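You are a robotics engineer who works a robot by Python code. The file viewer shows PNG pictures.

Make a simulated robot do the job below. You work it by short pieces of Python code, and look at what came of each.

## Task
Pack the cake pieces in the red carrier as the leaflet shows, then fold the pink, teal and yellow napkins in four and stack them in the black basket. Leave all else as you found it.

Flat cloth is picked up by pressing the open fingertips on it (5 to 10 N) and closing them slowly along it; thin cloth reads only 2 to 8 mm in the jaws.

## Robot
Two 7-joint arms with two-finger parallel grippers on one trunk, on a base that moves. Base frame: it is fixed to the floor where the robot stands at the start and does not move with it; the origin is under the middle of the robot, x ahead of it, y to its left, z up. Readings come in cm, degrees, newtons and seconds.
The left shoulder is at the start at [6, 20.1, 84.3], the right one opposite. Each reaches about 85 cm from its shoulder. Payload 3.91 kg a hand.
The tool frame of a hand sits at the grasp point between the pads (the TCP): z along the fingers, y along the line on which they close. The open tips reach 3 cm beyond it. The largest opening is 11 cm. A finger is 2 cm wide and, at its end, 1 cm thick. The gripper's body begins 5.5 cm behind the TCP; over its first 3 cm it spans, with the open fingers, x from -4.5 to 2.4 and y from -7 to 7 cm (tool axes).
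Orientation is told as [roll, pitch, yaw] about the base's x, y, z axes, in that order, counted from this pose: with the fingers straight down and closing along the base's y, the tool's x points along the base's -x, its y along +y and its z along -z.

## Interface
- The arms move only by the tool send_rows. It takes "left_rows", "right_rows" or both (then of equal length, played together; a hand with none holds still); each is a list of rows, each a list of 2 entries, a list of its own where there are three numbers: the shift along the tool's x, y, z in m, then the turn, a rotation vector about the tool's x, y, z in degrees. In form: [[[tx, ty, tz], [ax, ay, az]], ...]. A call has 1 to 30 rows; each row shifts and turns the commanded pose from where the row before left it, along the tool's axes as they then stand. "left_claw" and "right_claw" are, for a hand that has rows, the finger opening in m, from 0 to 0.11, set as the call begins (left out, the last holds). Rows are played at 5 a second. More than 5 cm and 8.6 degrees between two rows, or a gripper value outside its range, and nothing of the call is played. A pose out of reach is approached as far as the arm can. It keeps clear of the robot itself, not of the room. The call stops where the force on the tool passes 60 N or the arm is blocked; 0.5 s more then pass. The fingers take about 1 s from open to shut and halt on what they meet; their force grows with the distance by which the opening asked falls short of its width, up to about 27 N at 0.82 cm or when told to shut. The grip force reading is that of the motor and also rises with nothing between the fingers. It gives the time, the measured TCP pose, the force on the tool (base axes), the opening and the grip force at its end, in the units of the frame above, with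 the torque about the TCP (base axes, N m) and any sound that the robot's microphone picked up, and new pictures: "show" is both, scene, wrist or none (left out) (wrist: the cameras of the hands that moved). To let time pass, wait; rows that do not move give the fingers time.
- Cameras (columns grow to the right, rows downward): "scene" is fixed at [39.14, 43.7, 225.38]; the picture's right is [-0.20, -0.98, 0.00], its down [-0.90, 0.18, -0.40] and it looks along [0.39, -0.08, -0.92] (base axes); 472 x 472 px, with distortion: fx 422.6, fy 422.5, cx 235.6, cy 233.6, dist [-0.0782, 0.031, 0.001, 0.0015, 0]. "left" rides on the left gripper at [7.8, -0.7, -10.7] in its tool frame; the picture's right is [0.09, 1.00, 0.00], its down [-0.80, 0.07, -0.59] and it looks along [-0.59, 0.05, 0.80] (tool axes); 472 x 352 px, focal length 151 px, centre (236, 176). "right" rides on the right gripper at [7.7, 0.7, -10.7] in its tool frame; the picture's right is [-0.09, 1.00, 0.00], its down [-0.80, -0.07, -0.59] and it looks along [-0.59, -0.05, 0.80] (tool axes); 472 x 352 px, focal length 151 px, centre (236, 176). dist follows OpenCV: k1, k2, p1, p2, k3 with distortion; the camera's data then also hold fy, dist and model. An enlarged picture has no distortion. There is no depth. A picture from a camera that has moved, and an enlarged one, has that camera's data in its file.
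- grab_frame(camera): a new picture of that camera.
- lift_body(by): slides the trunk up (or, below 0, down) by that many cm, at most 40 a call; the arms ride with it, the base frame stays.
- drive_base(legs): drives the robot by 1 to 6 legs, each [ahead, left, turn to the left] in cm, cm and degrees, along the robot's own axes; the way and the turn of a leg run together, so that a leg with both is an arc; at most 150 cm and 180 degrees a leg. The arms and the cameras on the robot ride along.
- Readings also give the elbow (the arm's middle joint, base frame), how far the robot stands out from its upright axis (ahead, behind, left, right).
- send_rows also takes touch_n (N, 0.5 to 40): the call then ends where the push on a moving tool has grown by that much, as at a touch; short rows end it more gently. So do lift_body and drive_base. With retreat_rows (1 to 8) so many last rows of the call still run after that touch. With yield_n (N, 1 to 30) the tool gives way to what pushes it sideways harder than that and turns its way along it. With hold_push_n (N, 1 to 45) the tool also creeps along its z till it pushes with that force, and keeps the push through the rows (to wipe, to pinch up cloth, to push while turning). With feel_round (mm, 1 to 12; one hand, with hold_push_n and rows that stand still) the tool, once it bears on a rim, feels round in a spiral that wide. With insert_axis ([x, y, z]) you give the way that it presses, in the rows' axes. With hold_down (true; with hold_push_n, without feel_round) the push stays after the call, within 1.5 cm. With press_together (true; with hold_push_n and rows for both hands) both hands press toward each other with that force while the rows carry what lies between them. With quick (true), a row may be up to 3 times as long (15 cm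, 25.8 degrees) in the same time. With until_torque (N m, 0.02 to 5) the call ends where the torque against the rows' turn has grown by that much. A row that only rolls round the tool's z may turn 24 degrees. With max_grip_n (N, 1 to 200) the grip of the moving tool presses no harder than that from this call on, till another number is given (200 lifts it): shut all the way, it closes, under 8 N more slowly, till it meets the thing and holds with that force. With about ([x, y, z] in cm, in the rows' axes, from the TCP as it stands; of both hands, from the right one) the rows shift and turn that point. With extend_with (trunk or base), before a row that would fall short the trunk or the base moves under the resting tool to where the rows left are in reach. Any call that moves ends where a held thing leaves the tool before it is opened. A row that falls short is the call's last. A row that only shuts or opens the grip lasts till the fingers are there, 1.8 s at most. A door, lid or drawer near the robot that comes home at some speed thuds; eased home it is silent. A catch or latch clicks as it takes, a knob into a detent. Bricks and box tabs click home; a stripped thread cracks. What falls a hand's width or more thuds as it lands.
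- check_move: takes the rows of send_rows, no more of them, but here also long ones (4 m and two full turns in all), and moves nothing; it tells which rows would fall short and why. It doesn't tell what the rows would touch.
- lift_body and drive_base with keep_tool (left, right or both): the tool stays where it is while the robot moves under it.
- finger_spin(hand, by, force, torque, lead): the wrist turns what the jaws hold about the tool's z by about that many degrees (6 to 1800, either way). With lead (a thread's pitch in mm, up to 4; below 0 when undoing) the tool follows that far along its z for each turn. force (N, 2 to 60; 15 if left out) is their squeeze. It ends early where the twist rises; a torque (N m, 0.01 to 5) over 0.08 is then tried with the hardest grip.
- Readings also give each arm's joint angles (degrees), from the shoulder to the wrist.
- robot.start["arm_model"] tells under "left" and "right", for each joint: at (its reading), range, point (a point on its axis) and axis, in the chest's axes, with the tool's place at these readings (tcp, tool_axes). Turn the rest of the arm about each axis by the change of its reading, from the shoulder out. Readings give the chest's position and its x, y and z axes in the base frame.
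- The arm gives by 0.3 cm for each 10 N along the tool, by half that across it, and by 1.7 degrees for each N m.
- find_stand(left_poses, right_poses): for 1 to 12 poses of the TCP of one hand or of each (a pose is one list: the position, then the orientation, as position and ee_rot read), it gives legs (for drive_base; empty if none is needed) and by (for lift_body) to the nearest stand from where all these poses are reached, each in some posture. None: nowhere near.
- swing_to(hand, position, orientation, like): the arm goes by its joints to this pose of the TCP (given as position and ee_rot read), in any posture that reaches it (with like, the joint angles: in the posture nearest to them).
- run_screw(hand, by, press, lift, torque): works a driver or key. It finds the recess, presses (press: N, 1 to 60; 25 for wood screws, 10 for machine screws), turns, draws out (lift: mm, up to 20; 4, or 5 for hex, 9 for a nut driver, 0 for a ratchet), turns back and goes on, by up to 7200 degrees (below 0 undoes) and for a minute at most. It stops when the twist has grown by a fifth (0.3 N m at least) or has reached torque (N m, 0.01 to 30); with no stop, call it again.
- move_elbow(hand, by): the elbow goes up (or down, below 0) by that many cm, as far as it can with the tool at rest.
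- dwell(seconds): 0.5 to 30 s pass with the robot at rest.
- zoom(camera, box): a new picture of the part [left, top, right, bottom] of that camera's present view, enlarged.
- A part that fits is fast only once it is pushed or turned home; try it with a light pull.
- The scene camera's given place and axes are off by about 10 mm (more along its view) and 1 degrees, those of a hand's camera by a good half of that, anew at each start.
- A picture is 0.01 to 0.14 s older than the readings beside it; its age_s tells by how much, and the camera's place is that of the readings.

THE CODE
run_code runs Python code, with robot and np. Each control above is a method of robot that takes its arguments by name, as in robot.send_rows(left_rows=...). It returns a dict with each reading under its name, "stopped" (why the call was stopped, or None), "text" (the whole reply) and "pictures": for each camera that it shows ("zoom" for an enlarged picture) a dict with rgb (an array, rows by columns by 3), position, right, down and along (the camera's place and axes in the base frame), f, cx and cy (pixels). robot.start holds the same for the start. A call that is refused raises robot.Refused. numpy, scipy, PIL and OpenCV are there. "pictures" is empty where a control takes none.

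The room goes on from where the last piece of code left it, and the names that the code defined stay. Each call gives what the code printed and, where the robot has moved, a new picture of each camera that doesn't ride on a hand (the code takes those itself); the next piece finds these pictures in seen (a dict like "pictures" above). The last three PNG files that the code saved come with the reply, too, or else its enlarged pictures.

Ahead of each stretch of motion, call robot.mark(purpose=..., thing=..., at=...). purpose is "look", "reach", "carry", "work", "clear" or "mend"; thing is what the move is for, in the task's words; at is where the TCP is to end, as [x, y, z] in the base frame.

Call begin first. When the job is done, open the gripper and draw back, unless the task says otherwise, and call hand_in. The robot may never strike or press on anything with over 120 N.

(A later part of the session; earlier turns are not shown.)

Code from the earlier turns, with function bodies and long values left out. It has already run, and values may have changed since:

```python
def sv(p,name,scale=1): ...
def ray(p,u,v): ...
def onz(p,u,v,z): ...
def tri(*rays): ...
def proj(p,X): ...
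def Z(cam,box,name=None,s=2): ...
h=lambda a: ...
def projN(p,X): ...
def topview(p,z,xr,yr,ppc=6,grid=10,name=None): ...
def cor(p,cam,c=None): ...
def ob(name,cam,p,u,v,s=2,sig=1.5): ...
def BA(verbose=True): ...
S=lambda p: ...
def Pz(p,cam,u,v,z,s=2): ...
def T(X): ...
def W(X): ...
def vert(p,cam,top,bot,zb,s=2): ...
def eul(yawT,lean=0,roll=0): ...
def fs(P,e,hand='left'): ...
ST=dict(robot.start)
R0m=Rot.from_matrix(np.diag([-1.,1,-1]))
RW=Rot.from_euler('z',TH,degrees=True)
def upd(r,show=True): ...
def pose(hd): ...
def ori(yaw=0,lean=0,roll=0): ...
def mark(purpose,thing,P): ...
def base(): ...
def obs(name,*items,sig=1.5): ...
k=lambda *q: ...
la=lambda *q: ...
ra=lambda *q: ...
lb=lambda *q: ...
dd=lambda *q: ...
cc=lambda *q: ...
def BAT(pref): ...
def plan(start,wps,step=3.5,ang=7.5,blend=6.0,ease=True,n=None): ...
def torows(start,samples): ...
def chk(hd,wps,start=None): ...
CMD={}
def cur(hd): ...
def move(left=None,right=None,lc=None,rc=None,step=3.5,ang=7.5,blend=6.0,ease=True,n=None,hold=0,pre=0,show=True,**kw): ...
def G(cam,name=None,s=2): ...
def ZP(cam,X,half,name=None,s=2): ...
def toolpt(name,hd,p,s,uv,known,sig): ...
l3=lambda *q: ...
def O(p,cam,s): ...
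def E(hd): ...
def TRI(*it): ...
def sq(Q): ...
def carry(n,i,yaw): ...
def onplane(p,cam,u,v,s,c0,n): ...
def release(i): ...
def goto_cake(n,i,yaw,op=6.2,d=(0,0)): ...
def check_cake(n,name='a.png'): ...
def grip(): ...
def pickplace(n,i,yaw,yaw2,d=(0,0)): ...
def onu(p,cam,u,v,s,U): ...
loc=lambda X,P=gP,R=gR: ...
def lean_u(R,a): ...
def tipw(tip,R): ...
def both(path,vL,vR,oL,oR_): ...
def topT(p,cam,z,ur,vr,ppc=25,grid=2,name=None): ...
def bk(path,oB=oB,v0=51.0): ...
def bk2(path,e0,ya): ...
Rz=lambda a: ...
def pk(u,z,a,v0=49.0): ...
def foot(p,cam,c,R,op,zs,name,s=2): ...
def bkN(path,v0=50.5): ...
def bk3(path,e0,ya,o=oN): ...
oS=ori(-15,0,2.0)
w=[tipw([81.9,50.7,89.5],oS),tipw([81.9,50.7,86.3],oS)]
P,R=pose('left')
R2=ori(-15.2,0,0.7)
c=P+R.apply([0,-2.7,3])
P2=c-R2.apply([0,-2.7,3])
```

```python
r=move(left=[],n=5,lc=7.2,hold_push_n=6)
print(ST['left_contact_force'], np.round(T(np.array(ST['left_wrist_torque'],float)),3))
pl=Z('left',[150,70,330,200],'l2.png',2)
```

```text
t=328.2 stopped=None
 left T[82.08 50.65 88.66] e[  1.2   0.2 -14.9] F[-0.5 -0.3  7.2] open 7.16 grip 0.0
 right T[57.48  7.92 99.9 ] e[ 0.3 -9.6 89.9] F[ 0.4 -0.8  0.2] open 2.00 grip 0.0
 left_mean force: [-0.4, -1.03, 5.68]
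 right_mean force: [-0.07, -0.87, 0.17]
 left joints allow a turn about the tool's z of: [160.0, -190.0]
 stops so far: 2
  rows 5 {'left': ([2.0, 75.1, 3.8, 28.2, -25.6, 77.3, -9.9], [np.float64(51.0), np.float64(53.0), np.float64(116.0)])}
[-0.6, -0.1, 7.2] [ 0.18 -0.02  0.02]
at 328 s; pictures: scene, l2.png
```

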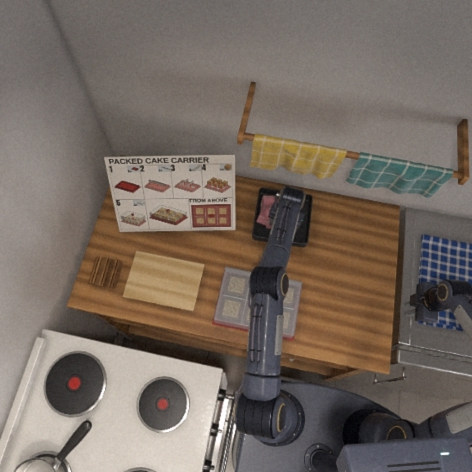

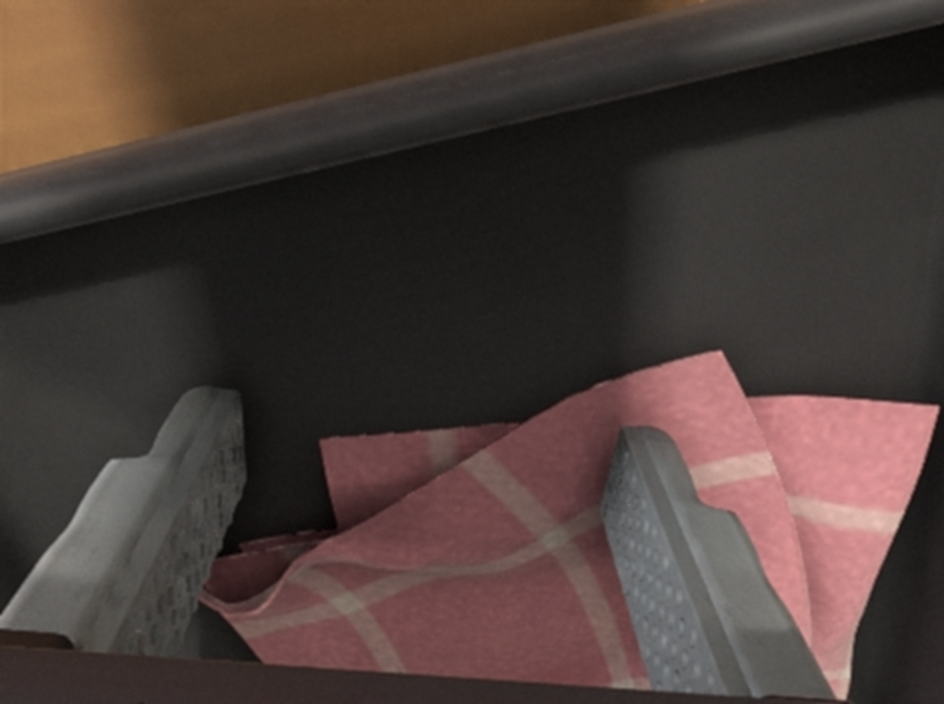

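```python
im=topT(pl,'left',85.7,(76,90),(42,62),ppc=44,grid=1,name='t.png')
print(E('left'))
```

```text
(array([82.08, 50.65, 88.66]), array([  1.2,   0.2, -14.9]))
at 328 s; pictures: t.png
```

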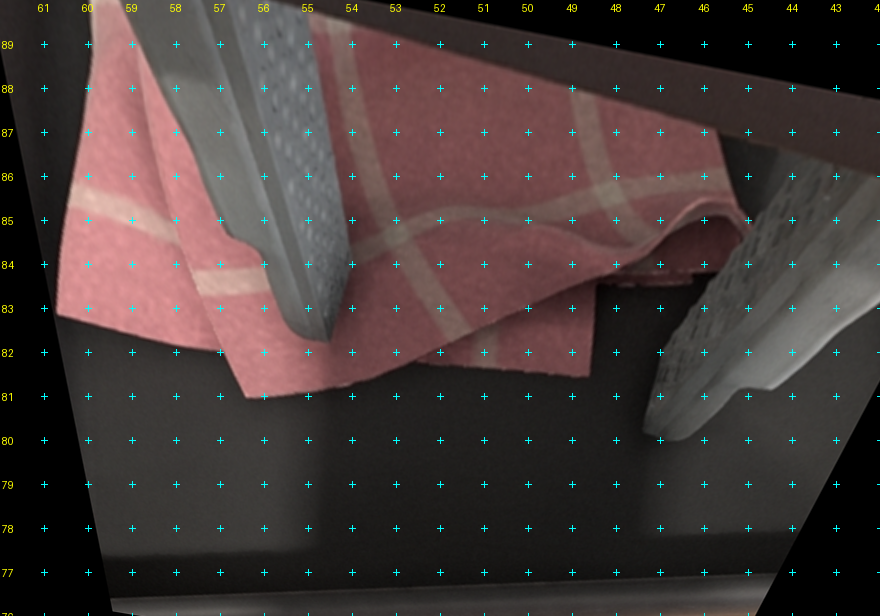

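```python
CMD.clear()
P,R=pose('left')
oS=ori(-14.7,0,1.9)
w=[(P+[0,0,0.9],R),tipw([82.6,52.2,86.6],oS),tipw([82.6,52.2,85.95],oS)]
mark('mend','pink napkin',w[-1][0])
r=move(left=w[:1],n=2,ease=False,show=False)
r=move(left=w[1:],lc=4.6,n=5,blend=0.3)
r=move(left=[],n=5,hold_push_n=15)
print(ST['left_contact_force'], np.round(T(np.array(ST['left_wrist_torque'],float)),3))
pl=Z('left',[150,70,330,200],'l2.png',2)
```

```text
t=330.1 stopped=None
 left T[82.46 52.09 88.7 ] e[  1.6  -0.2 -15.1] F[0.2 0.2 3. ] open 4.57 grip 0.0
 right T[57.49  7.94 99.91] e[ 0.3 -9.6 89.8] F[ 0.3 -0.7  0.2] open 2.00 grip 0.0
 left joints allow a turn about the tool's z of: [160.0, -190.0]
 stops so far: 2
  rows 5 {'left': ([2.9, 75.5, 3.6, 26.5, -25.6, 77.7, -11.5], [np.float64(51.0), np.float64(53.0), np.float64(116.0)])}
t=331.3 stopped=None
 left T[82.5  52.11 88.67] e[  1.5  -0.5 -15. ] F[-1.6  0.2 16.5] open 4.57 grip 0.0
 right T[57.46  7.91 99.89] e[ 0.3 -9.6 89.9] F[ 0.3 -0.7  0.2] open 2.00 grip 0.0
 left_mean force: [-0.99, 0.37, 12.11]
 right_mean force: [-0.03, -0.79, 0.15]
 left joints allow a turn about the tool's z of: [160.0, -190.0]
 stops so far: 2
  rows 5 {'left': ([3.1, 75.8, 3.7, 26.1, -25.5, 77.5, -11.7], [np.float64(51.0), np.float64(53.0), np.float64(116.0)])}
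[-1.4, 0.8, 16.5] [-0.16  0.12 -0.02]
at 331 s; pictures: scene, l2.png
```

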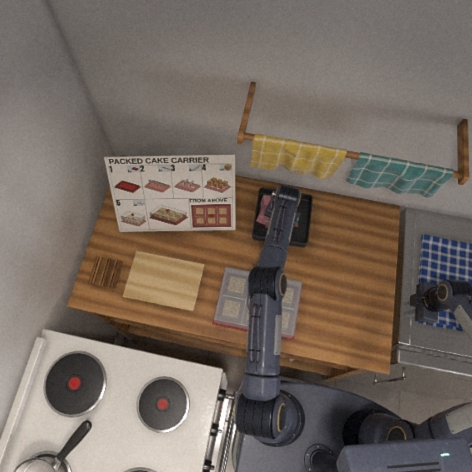

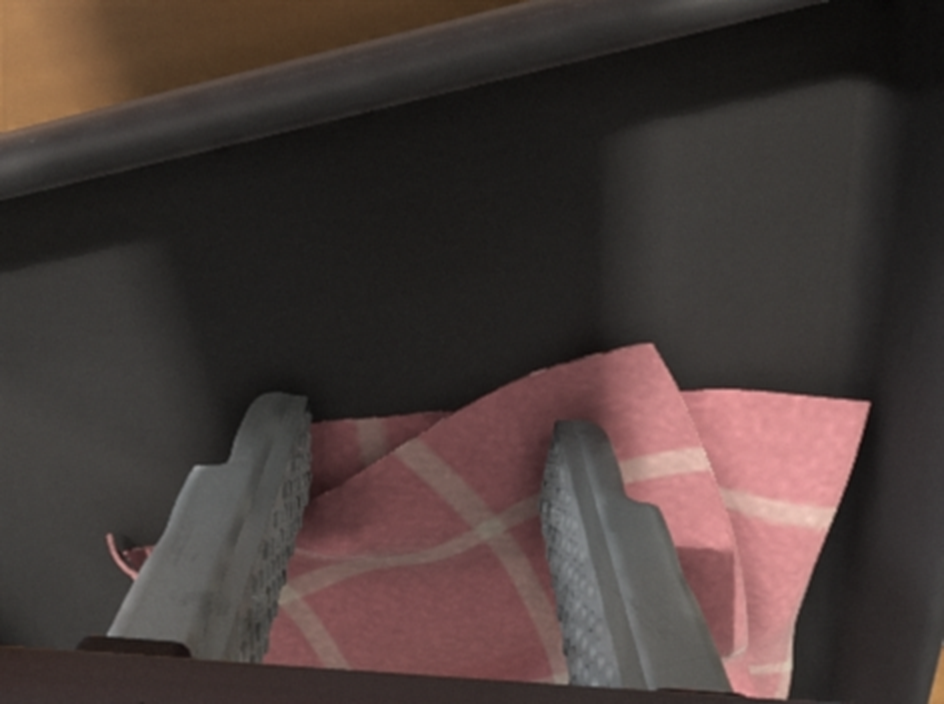

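```python
r=move(left=[],n=2,lc=7.2,hold_push_n=15)
print(ST['left_contact_force'], np.round(T(np.array(ST['left_wrist_torque'],float)),3))
pl=Z('left',[150,70,330,200],'l2.png',2)
im=topT(pl,'left',85.7,(76,90),(42,62),ppc=44,grid=1,name='t.png')
```

```text
t=332.5 stopped=None
 left T[82.59 52.29 88.68] e[  1.2  -0.5 -14.9] F[ 0.6  2.7 15.9] open 7.06 grip 0.1
 right T[57.46  7.94 99.91] e[ 0.2 -9.6 89.9] F[ 0.1 -0.8  0.1] open 2.00 grip 0.1
 left_mean force: [1.75, 2.45, 15.13]
 right_mean force: [-0.07, -0.81, 0.17]
 left joints allow a turn about the tool's z of: [160.0, -190.0]
 stops so far: 2
  rows 2 {'left': ([3.3, 76.2, 3.8, 25.1, -25.3, 78.1, -12.0], [np.float64(52.0), np.float64(53.0), np.float64(115.0)])}
[1.6, 2.2, 15.9] [-0.17  0.09  0.01]
at 333 s; pictures: scene, l2.png, t.png
```

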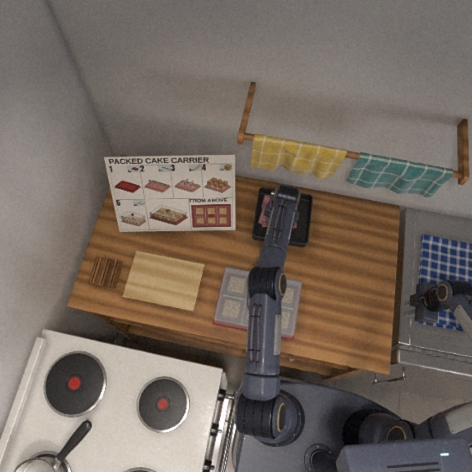

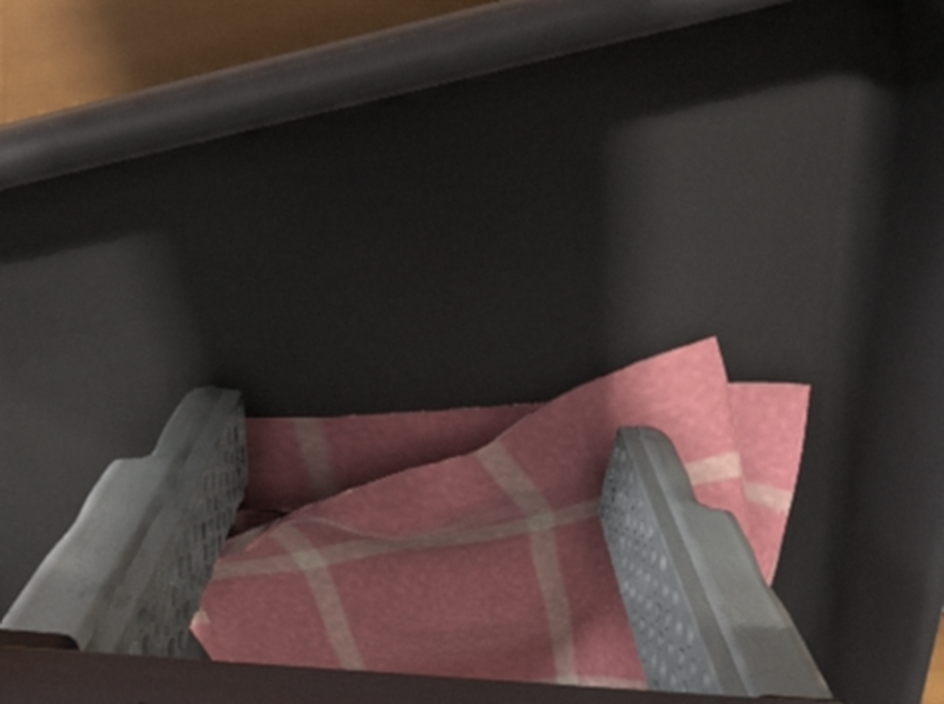

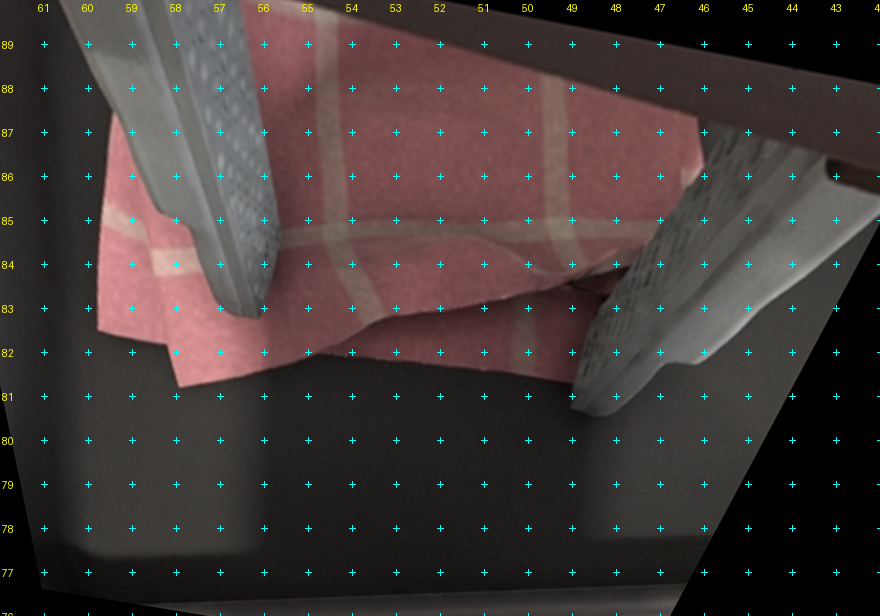

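```python
CMD.clear()
P,R=pose('left')
mark('carry','pink napkin',P+[-2.3,-1.5,0])
r=move(left=[(P+[-2.3,-1.5,0],R)],n=4,hold_push_n=6)
P,R=pose('left')
w=[(P+[0,0,3],R),tipw([74,47,100],lean_u(ori(-45),22))]
mark('clear','pink napkin',w[-1][0])
r=move(left=w,step=3.0,blend=2)
pl=Z('left',[150,60,330,200],'l2.png',2)
ps=ZP('scene',[[85,51,88]],35,'s.png',2)
im=topT(pl,'left',86.0,(76,97),(40,62),ppc=40,grid=1,name='t.png')
```

```text
t=333.7 stopped=None
 left T[80.23 50.67 88.7 ] e[  1.3  -0.3 -14.9] F[1.3 0.8 4.9] open 7.15 grip 0.1
 right T[57.49  7.94 99.91] e[ 0.3 -9.6 89.8] F[ 0.3 -0.9  0.3] open 2.00 grip 0.0
 left joints allow a turn about the tool's z of: [170.0, -190.0]
 stops so far: 2
  rows 4 {'left': ([2.1, 69.3, 3.2, 40.3, -25.7, 71.2, -7.2], [np.float64(50.0), np.float64(54.0), np.float64(119.0)])}
t=335.8 stopped=None
 left T[ 72.83  46.93 102.51] e[ 16.  -15.  -47.2] F[0.5 0.  0.4] open 7.18 grip 0.1
 right T[57.5   7.95 99.9 ] e[ 0.3 -9.6 89.8] F[ 0.5 -0.9  0.3] open 2.00 grip 0.0
 left joints allow a turn about the tool's z of: [170.0, -250.0]
 stops so far: 2
  rows 8 {'left': ([-4.0, 35.6, 5.8, 84.6, -36.7, 45.5, -17.8], [np.float64(38.0), np.float64(57.0), np.float64(135.0)])}
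at 336 s; pictures: scene, l2.png, s.png, t.png
```

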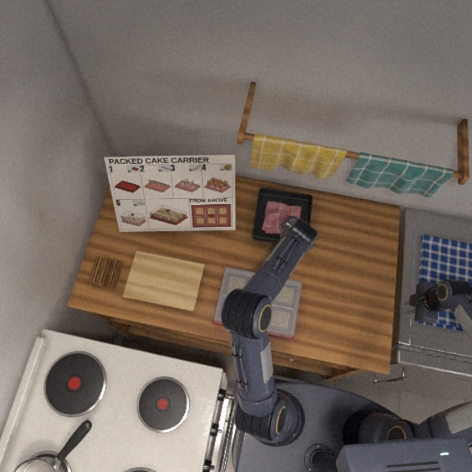

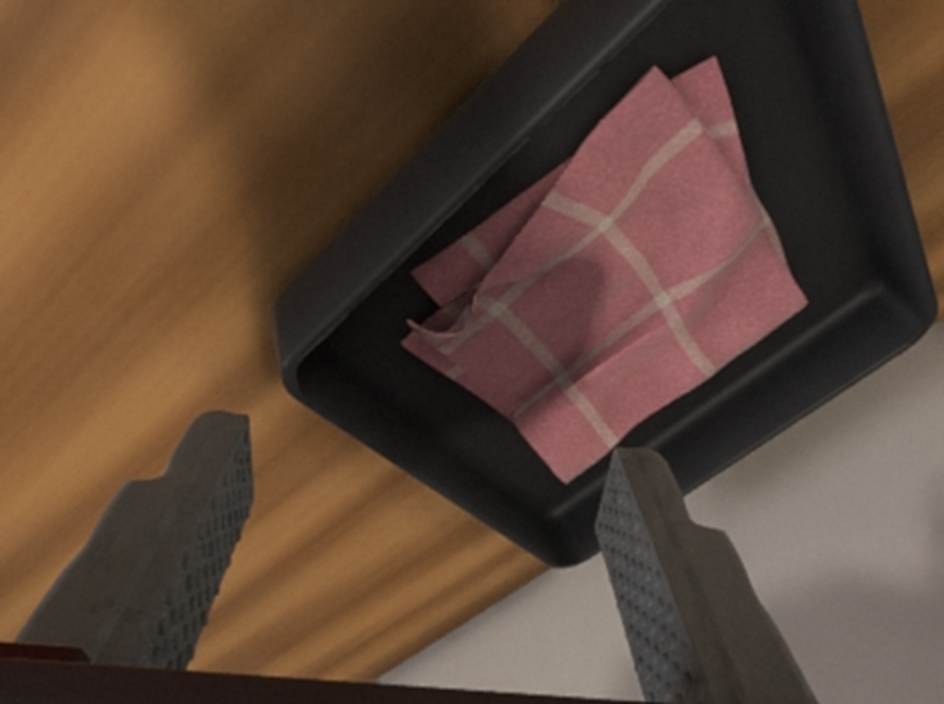

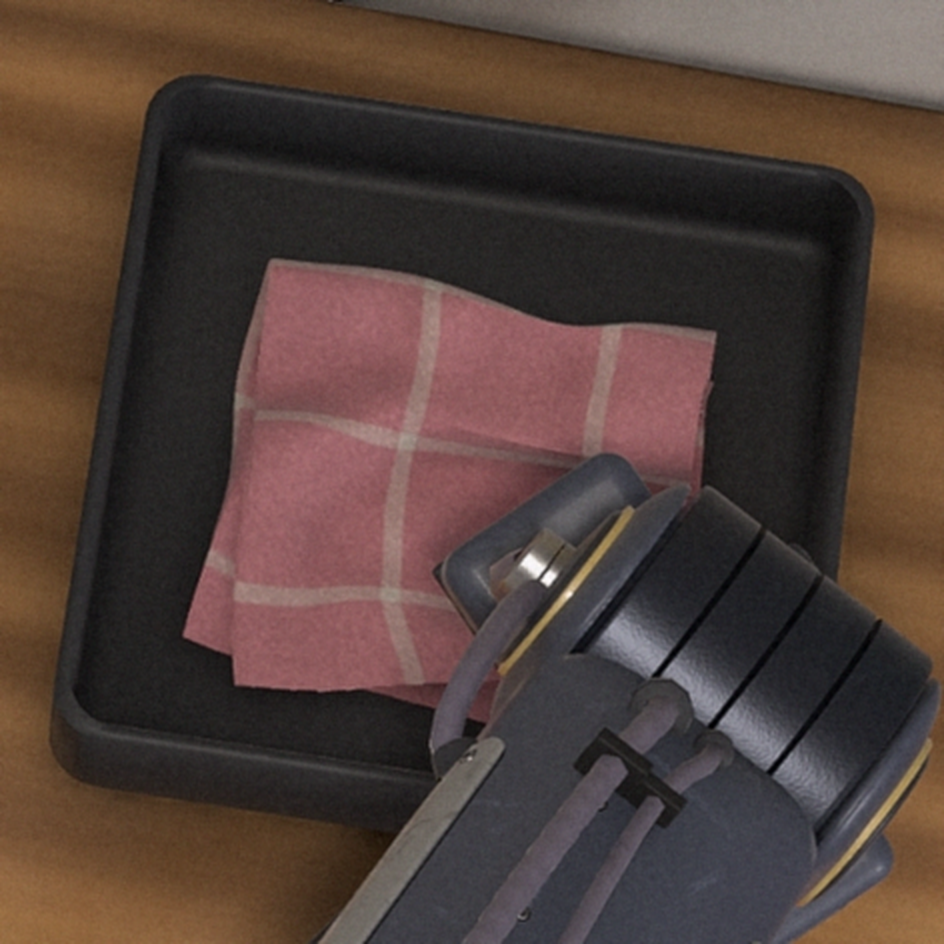

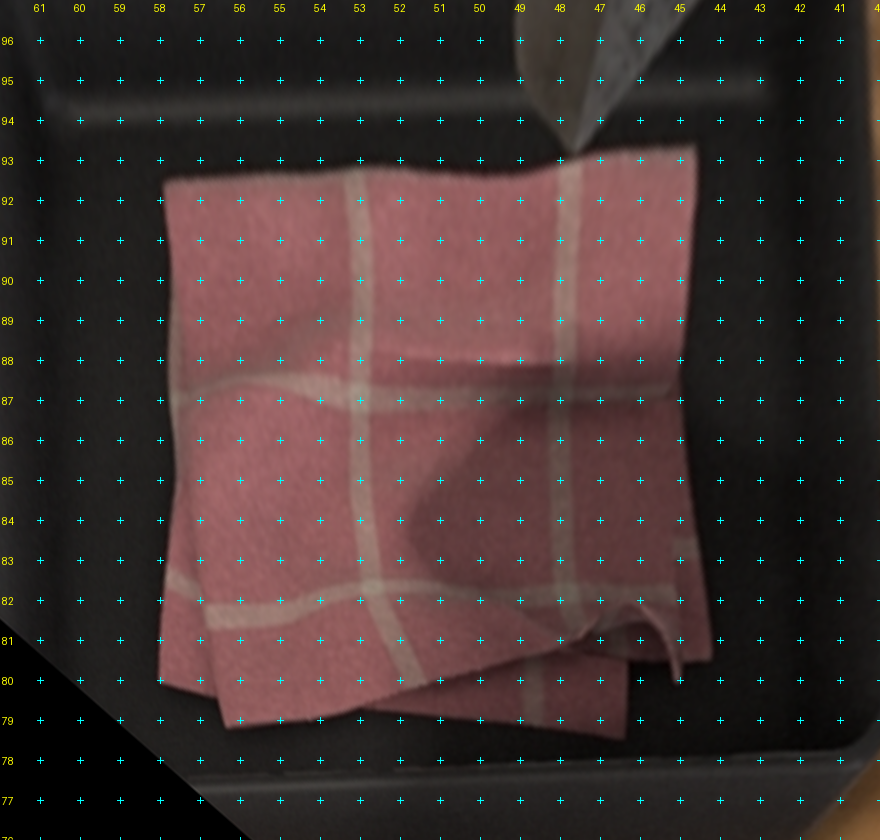

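```python
pt=ZP('scene',[[83.7,8,135],[83.7,40,135],[82,24,122]],30,'s.png',2)
py=ZP('scene',[[83.7,36,135],[83.7,68,135],[82,52,122]],30,'s2.png',2)
print(ST['chest position'],ST['trunk travel left (down, up)'])
```

```text
[23.15, 21.47, 108.29] [-52.7, 6.3]
at 336 s; pictures: s.png, s2.png
```

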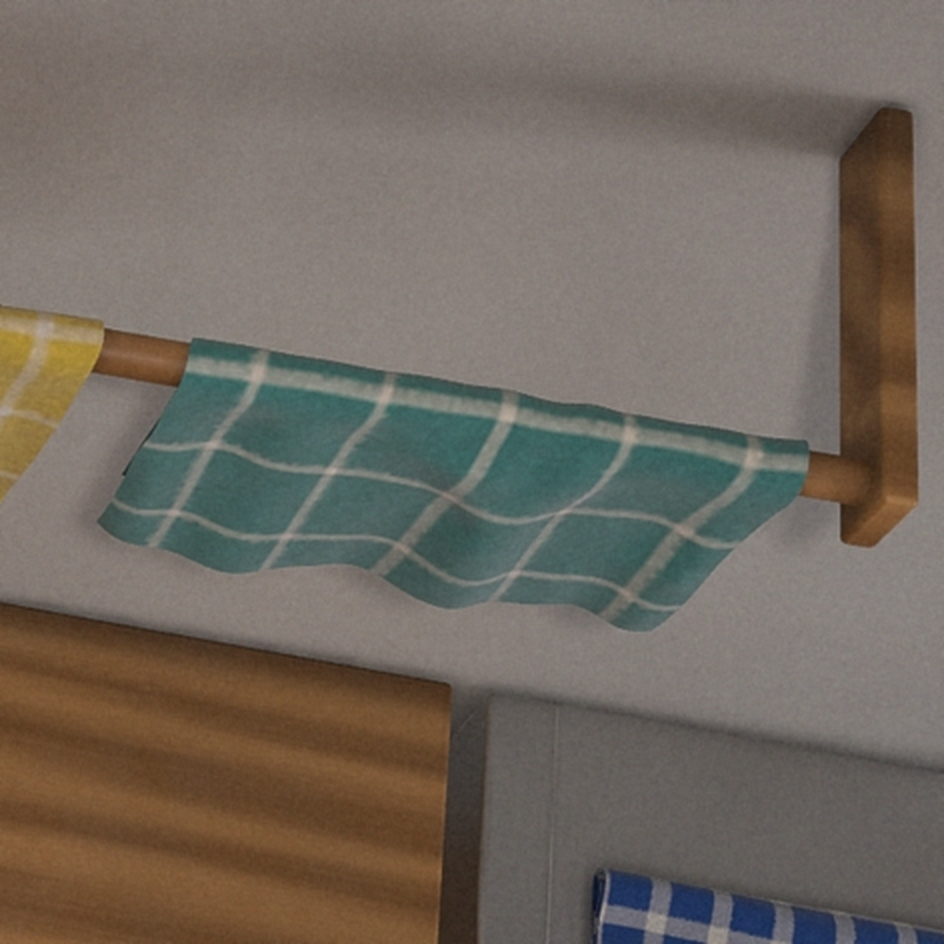

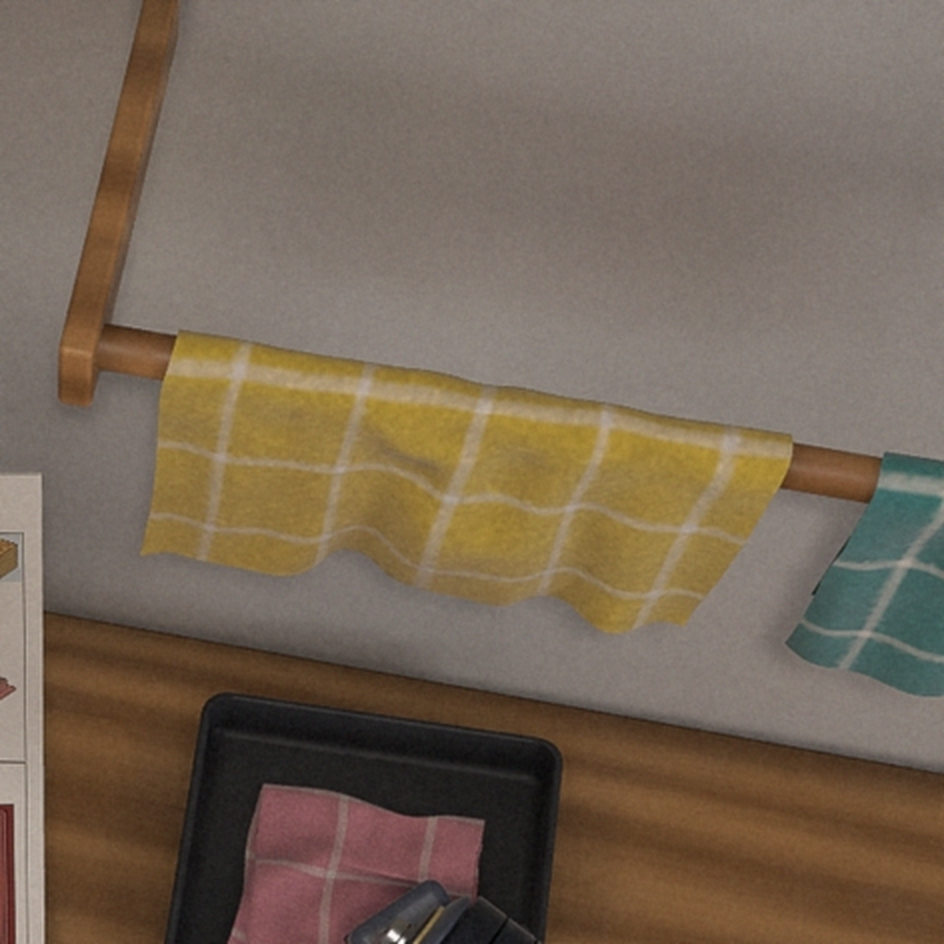

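```python
for q in [(187,367),(256,373),(385,392),(508,413),(626,432),(752,457),(808,465)]:
    print(np.round(onu(pt,'scene',*q,2,83.2),2))
print('bracket',np.round(onu(pt,'scene',875,500,2,82.0),1),np.round(onu(pt,'scene',917,500,2,82.0),1),np.round(onu(pt,'scene',880,110,2,100.5),1))
oLl=ori(-90);oRl=ori(90)
def railp(v,o,a,d,c=(83.7,135.0)):
    R=lean_u(o,a);return tipw(np.array([c[0],v,c[1]])+d*R.apply([0,0,1]),R)
for a in (45,50,55,60):
    print(a,robot.find_stand(left_poses=[list(W(railp(32.8,oLl,a,0.8)[0]))+list((RW*railp(32.8,oLl,a,0.8)[1]*R0m.inv()).as_euler('xyz',degrees=True))],right_poses=[list(W(railp(15.5,oRl,a,0.8)[0]))+list((RW*railp(15.5,oRl,a,0.8)[1]*R0m.inv()).as_euler('xyz',degrees=True))])['text'])
```

```text
[ 83.2   36.42 135.7 ]
[ 83.2   33.84 136.09]
[ 83.2   28.92 136.29]
[ 83.2  24.2 136.3]
[ 83.2   19.73 136.38]
[ 83.2   14.86 136.17]
[ 83.2   12.79 136.27]
bracket [ 82.   10.4 136.5] [ 82.    9.1 136.9] [100.5  10.1 136.6]
45 legs: None
by: None
50 legs: None
by: None
55 legs: None
by: None
60 legs: []
by: 0.0
at 336 s; pictures: scene
```

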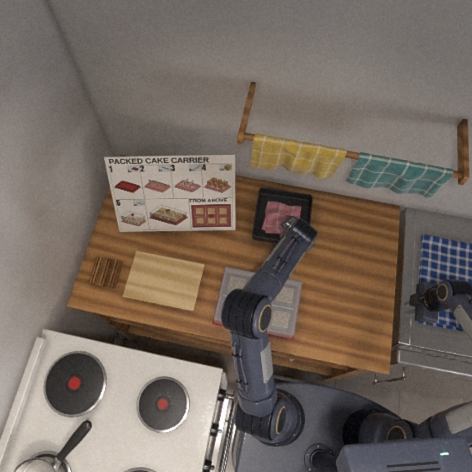

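```python
for a in (45,50,55,60):
    print('lean',a)
    chk('left',[tipw([68,36,118],lean_u(oLl,a)),railp(32.8,oLl,a,-6),railp(32.8,oLl,a,0.8)])
    chk('right',[tipw([66,13,118],lean_u(oRl,a)),railp(15.5,oRl,a,-6),railp(15.5,oRl,a,0.8)])
```

```text
lean 45
left hand would fall short: row 2, 3 (row 2: joint 4 at its end (1 is at the shoulder); short by 1.8 cm and 0.0 degrees; the last pose is in reach with the trunk moved by 5.0 cm; with extend_with the robot looks for a place from which the rows are in reach)
every row is in reach
lean 50
every row is in reach
every row is in reach
lean 55
every row is in reach
every row is in reach
lean 60
every row is in reach
every row is in reach
at 336 s; pictures: scene
```

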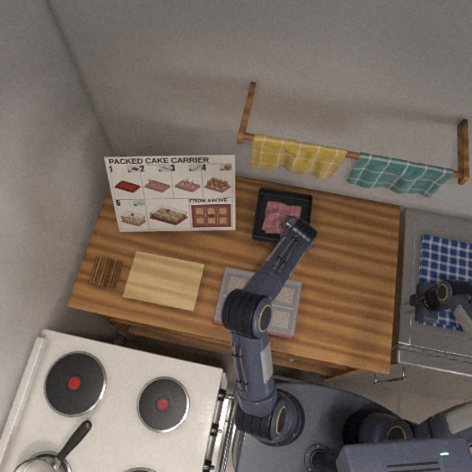

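```python
mark('reach','teal napkin',railp(32.9,oLl,46,-4.5)[0])
upd(robot.lift_body(by=6.0));CMD.clear()
wl=[tipw([70,38,122],lean_u(ori(-75),38)),tipw([75,33.3,137.5],lean_u(oLl,46)),railp(32.9,oLl,46,-4.5)]
wr=[tipw([66,12.5,120],lean_u(oRl,32)),tipw([75,15.6,137.5],lean_u(oRl,46)),railp(15.9,oRl,46,-4.5)]
chk('left',wl);chk('right',wr)
r=move(left=wl,right=wr,lc=4.6,rc=4.6,step=3.8,max_grip_n=8)
pl=G('left','l.png',2);pr=G('right','r.png',2)
```

```text
t=337.1 stopped=None
 left T[ 72.87  46.88 108.41] e[ 15.9 -15.  -47.1] F[ 0.4 -0.  -0.1] open 7.18 grip 0.1
 right T[ 57.56   7.95 105.84] e[ 0.2 -9.6 89.8] F[ 0.4 -0.8  0.3] open 2.00 grip 0.1
 stops so far: 2
every row is in reach
every row is in reach
t=340.3 stopped=None
 left T[ 78.23  32.9  140.28] e[ 46.   -0.2 -90. ] F[0.2 0.1 0.1] open 4.59 grip 0.1
 right T[ 78.18  15.77 140.34] e[-45.7  -0.3  90.1] F[ 0.5 -0.9  0. ] open 4.61 grip 0.0
 left joints allow a turn about the tool's z of: [110.0, -240.0]
 right joints allow a turn about the tool's z of: [250.0, -100.0]
 stops so far: 2
  rows 14 {'left': ([-27.6, 42.2, 15.5, 34.7, -50.8, 74.5, -61.0], [np.float64(39.0), np.float64(47.0), np.float64(141.0)]), 'right': ([-20.1, 34.0, 11.3, 42.5, -41.8, 69.4, -68.6], [np.float64(36.0), np.float64(5.0), np.float64(143.0)])}
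at 340 s; pictures: scene, l.png, r.png
```

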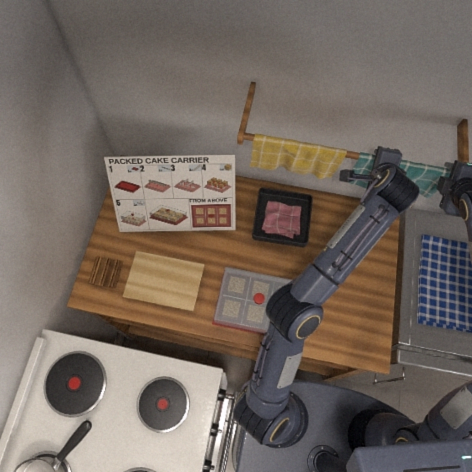

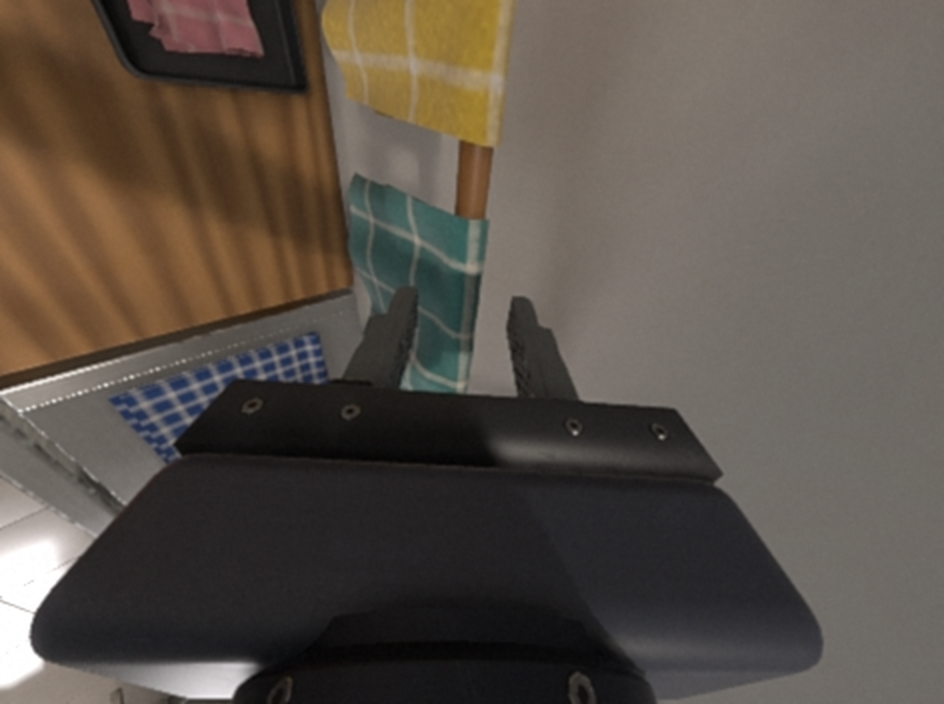

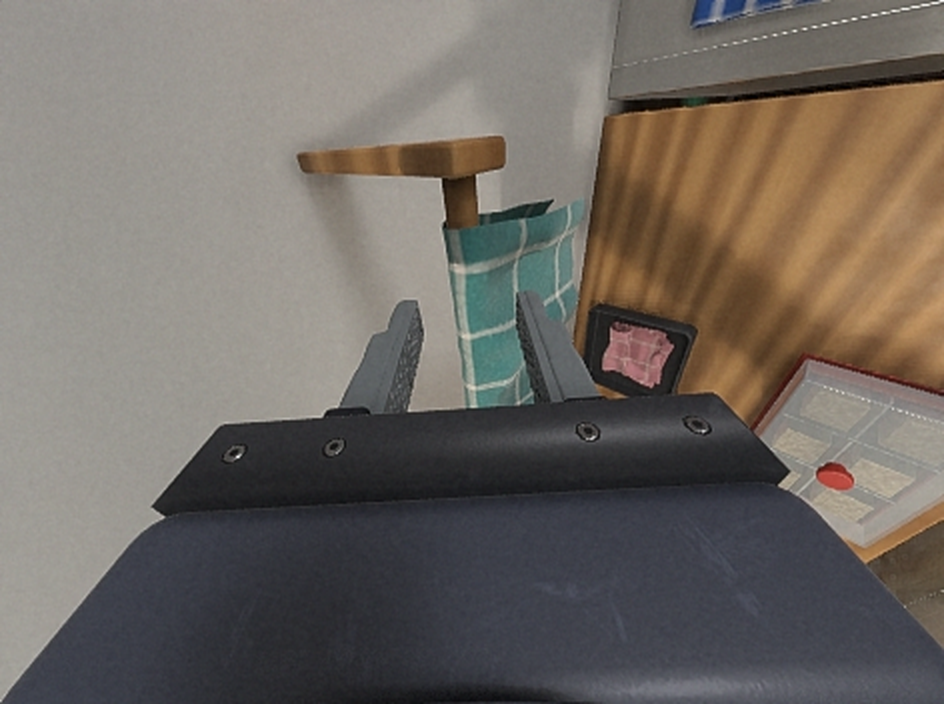

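```python
zl=Z('left',[170,55,300,200],'l.png',2);zr=Z('right',[175,60,305,205],'r.png',2)
```

```text
at 340 s; pictures: l.png, r.png
```

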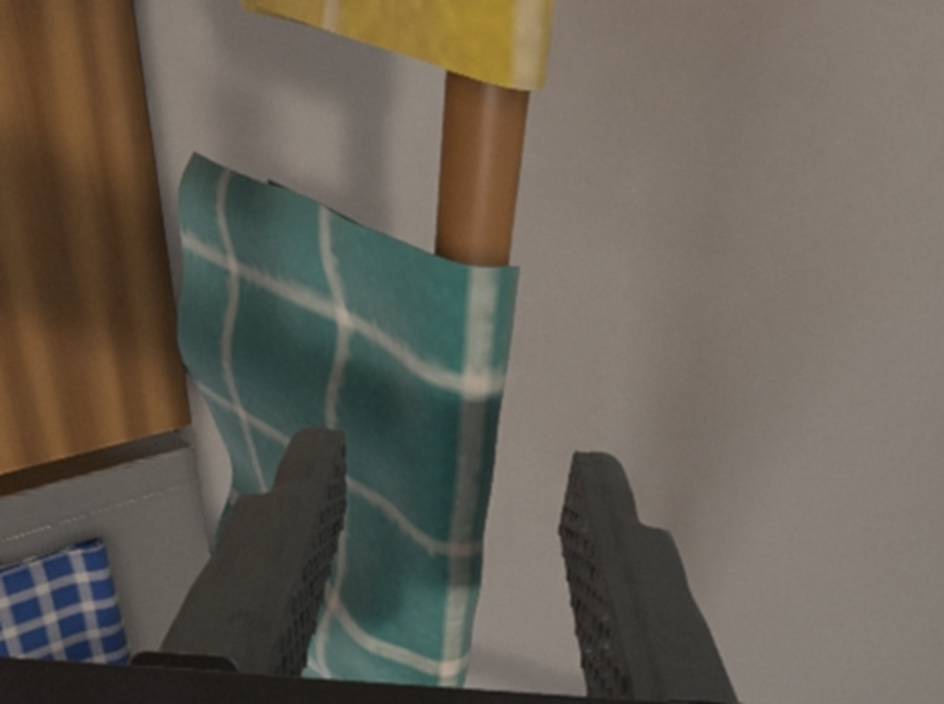

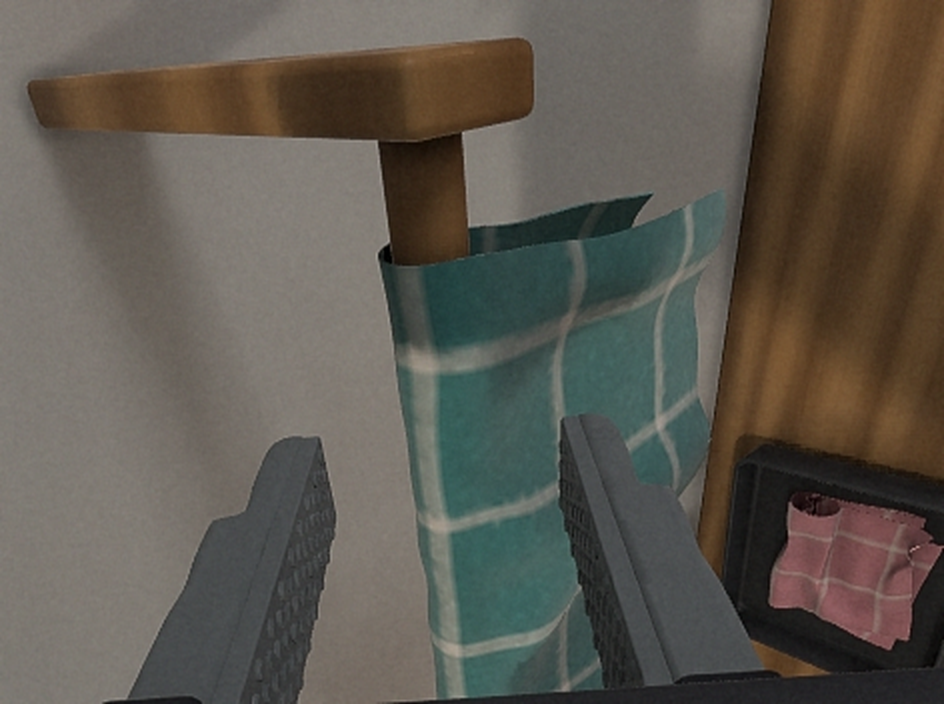

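```python
Lc=O(zl,'left',2);Rc=O(zr,'right',2);Sc=O(pt,'scene',2)
print('centre',TRI(Lc(452,667),Rc(450,649)),TRI(Lc(452,667),Rc(450,649),Sc(508,413)))
print('L1',TRI(Lc(476,385),Sc(256,373)),'L2',TRI(Lc(461,549),Sc(385,392)))
print('R1',TRI(Rc(420,358),Sc(752,457)),'R2',TRI(Rc(437,522),Sc(626,432)))
print('Ledge',TRI(Lc(483,267),Sc(187,367)),'Redge',TRI(Rc(409,266),Sc(808,463)))
def rayT(p,cam,x,y,s=2):
    o,d=ray(cor(p,cam),(x+.5)/s-.5,(y+.5)/s-.5);return T(o),T(d)
def sil(p,cam,pts):
    out=[]
    for q in pts:
        o,d=rayT(p,cam,*q);out.append((o[[0,2]],np.degrees(np.arctan2(d[0],-d[2]))))
    return out
print('left sil',sil(zl,'left',[(445,90),(436,245),(528,100),(510,255)]))
print('right sil',sil(zr,'right',[(380,150),(391,240),(463,145),(470,240)]))
print('scene sil',sil(pt,'scene',[(150,335),(140,380),(830,453),(822,499)]))
```

```text
centre (array([ 83.32,  24.  , 136.07]), array([0.03, 0.03])) (array([ 83.34,  24.06, 136.07]), array([0.06, 0.04, 0.06]))
L1 (array([ 83.06,  33.8 , 136.17]), array([0.09, 0.09])) L2 (array([ 83.18,  28.85, 136.18]), array([0.09, 0.09]))
R1 (array([ 83.41,  14.72, 135.86]), array([0.01, 0.01])) R2 (array([ 83.58,  19.51, 135.8 ]), array([0.03, 0.03]))
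Ledge (array([ 82.95,  36.48, 136.05]), array([0.02, 0.02])) Redge (array([ 83.54,  12.62, 135.83]), array([0.06, 0.06]))
left sil [(array([ 69.94, 147.69]), np.float64(44.56323261007101)), (array([ 69.94, 147.69]), np.float64(44.61165833389426)), (array([ 69.94, 147.69]), np.float64(49.98357115464474)), (array([ 69.94, 147.69]), np.float64(50.02100841677646))]
right sil [(array([ 70.39, 147.02]), np.float64(50.49171613584435)), (array([ 70.39, 147.02]), np.float64(50.504452527813335)), (array([ 70.39, 147.02]), np.float64(44.812961747220236)), (array([ 70.39, 147.02]), np.float64(44.75531564454044))]
scene sil [(array([ 19.26, 226.29]), np.float64(35.714351555741246)), (array([ 19.26, 226.29]), np.float64(34.80600189625447)), (array([ 19.26, 226.29]), np.float64(35.68678929406374)), (array([ 19.26, 226.29]), np.float64(34.781691315727834))]
at 340 s; pictures: none, as the robot has not moved
```

```python
cL=(83.72,134.97);cR=(83.62,134.95);aL,aR=45,42
wl=[railp(32.9,oLl,aL,-2.0,cL),railp(32.9,oLl,aL,0.9,cL)]
wr=[railp(16.0,oRl,aR,-2.0,cR),railp(16.0,oRl,aR,0.9,cR)]
chk('left',wl+[railp(32.9,oLl,aL,-2.5,cL)]);chk('right',wr+[railp(16.0,oRl,aR,-2.5,cR)])
mark('reach','teal napkin',wl[-1][0])
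r=move(left=wl,right=wr,lc=3.4,rc=3.4,step=1.6,blend=1)
F0={h:np.array(ST[h+'_contact_force'],float) for h in('left','right')}
Z('left',[185,95,285,200],'l.png',2);Z('right',[190,100,290,205],'r.png',2)
```

```text
every row is in reach
every row is in reach
t=342.8 stopped=None
 left T[ 82.21  32.93 136.55] e[ 45.   0. -90.] F[0.1 0.4 0.1] open 3.38 grip 0.0
 right T[ 82.14  15.83 136.6 ] e[-42.1  -0.3  90.1] F[ 0.5 -0.8  0.3] open 3.42 grip 0.1
 left joints allow a turn about the tool's z of: [110.0, -240.0]
 right joints allow a turn about the tool's z of: [250.0, -100.0]
 stops so far: 2
  rows 6 {'left': ([-25.5, 49.2, 15.3, 28.3, -50.0, 72.7, -63.8], [np.float64(42.0), np.float64(46.0), np.float64(139.0)]), 'right': ([-18.3, 43.3, 11.5, 31.8, -40.1, 72.2, -72.7], [np.float64(41.0), np.float64(7.0), np.float64(140.0)])}
at 343 s; pictures: scene, l.png, r.png
```

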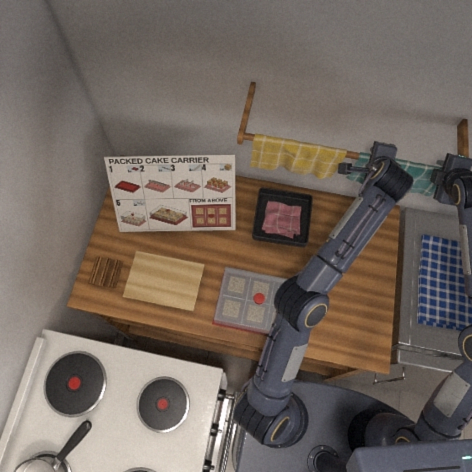

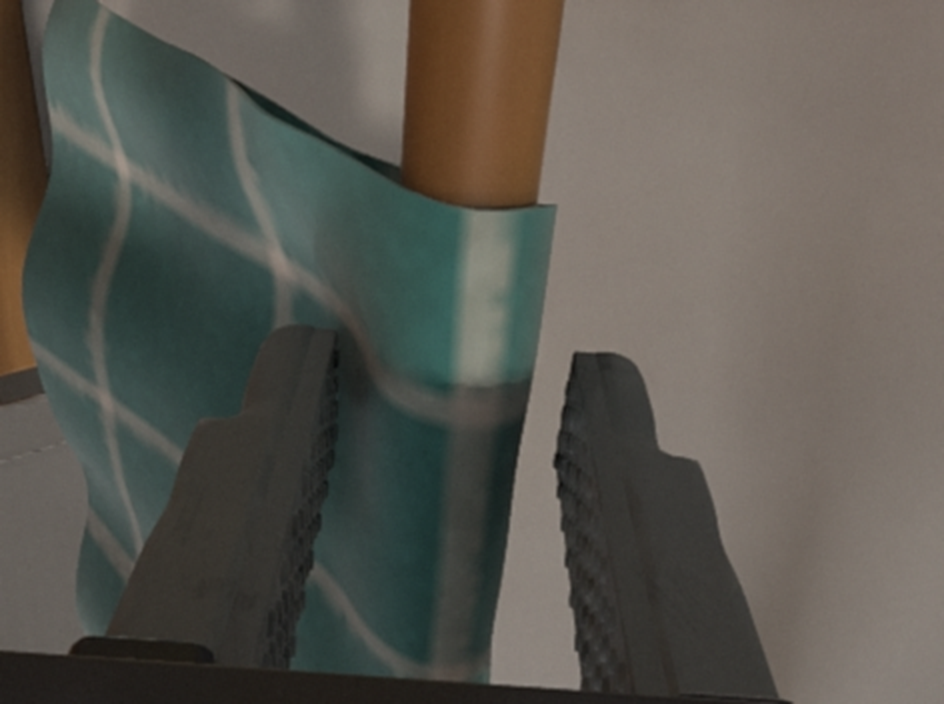

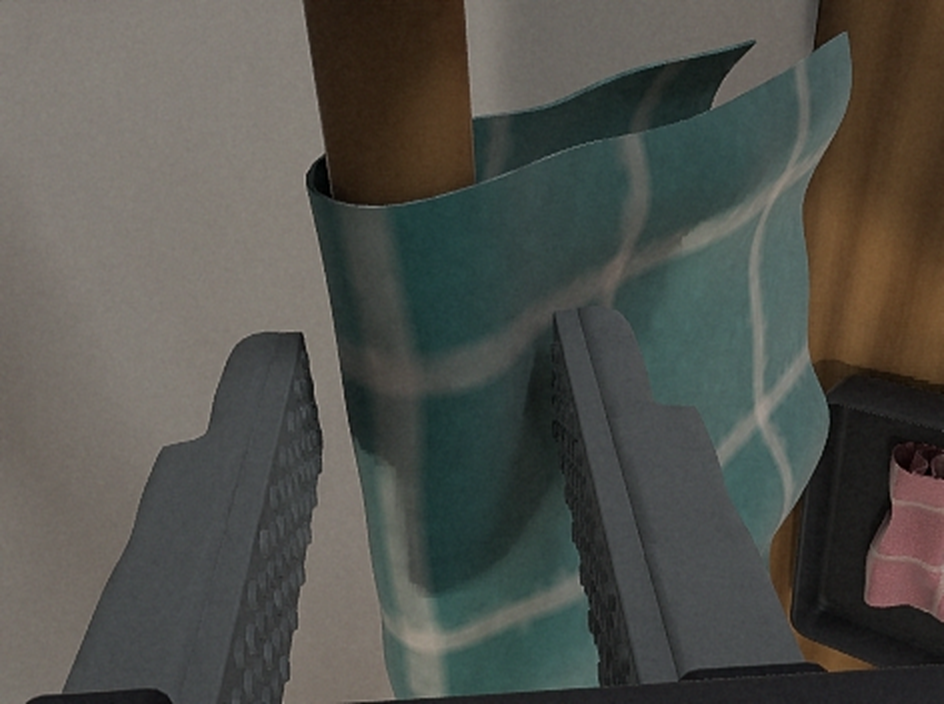

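```python
zl=Z('left',[185,95,285,200]);zr=Z('right',[190,100,290,205])
def railfix(p,cam,pts,hd,rad=0.88):
    s=sil(p,cam,pts);o=s[0][0];a=[x[1] for x in s];m=np.mean(a);h=abs(np.mean(a[:2])-np.mean(a[2:]))/2
    d=rad/np.sin(np.radians(h));c=o+d*np.array([np.sin(np.radians(m)),-np.cos(np.radians(m))])
    P,R=pose(hd);q=R.inv().apply(np.array([c[0],P[1],c[1]])-P);return np.round(c,2),np.round(q,2)
print(railfix(zl,'left',[(409,10),(402,170),(563,10),(538,195)],'left'))
print(railfix(zr,'right',[(304,10),(328,175),(464,10),(474,170)],'right'))
r=move(left=[],right=[],n=3,lc=0,rc=0,max_grip_n=8)
for h in F0: print(h,np.round(pose(h)[1].inv().apply(T(np.array(ST[h+'_contact_force'],float)-F0[h])),2))
Z('left',[185,95,285,200],'l.png',2);Z('right',[190,100,290,205],'r.png',2)
```

```text
(array([ 83.57, 135.15]), array([-0.  , -0.03,  1.95]))
(array([ 83.52, 135.12]), array([ 0.01, -0.03,  2.02]))
t=345.2 stopped=None
 left T[ 82.15  32.99 136.56] e[ 45.1   0.2 -89.9] F[0.  2.2 0.3] open 2.00 grip 7.4
 right T[ 82.11  15.85 136.74] e[-42.2  -0.3  90. ] F[ 2.7 -1.9  2.7] open 2.02 grip 7.5
 left_mean force: [0.33, 0.65, 0.4]
 right_mean force: [0.79, -1.5, 1.21]
 left joints allow a turn about the tool's z of: [110.0, -240.0]
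 right joints allow a turn about the tool's z of: [250.0, -100.0]
 stops so far: 2
  rows 3 {'left': ([-25.5, 48.9, 15.1, 28.9, -50.2, 72.4, -63.5], [np.float64(42.0), np.float64(46.0), np.float64(139.0)]), 'right': ([-18.4, 43.2, 11.4, 31.7, -40.1, 72.3, -72.7], [np.float64(41.0), np.float64(7.0), np.float64(140.0)])}
left [ 1.84  0.13 -0.15]
right [ 1.15 -3.19 -0.36]
at 346 s; pictures: scene, l.png, r.png
```

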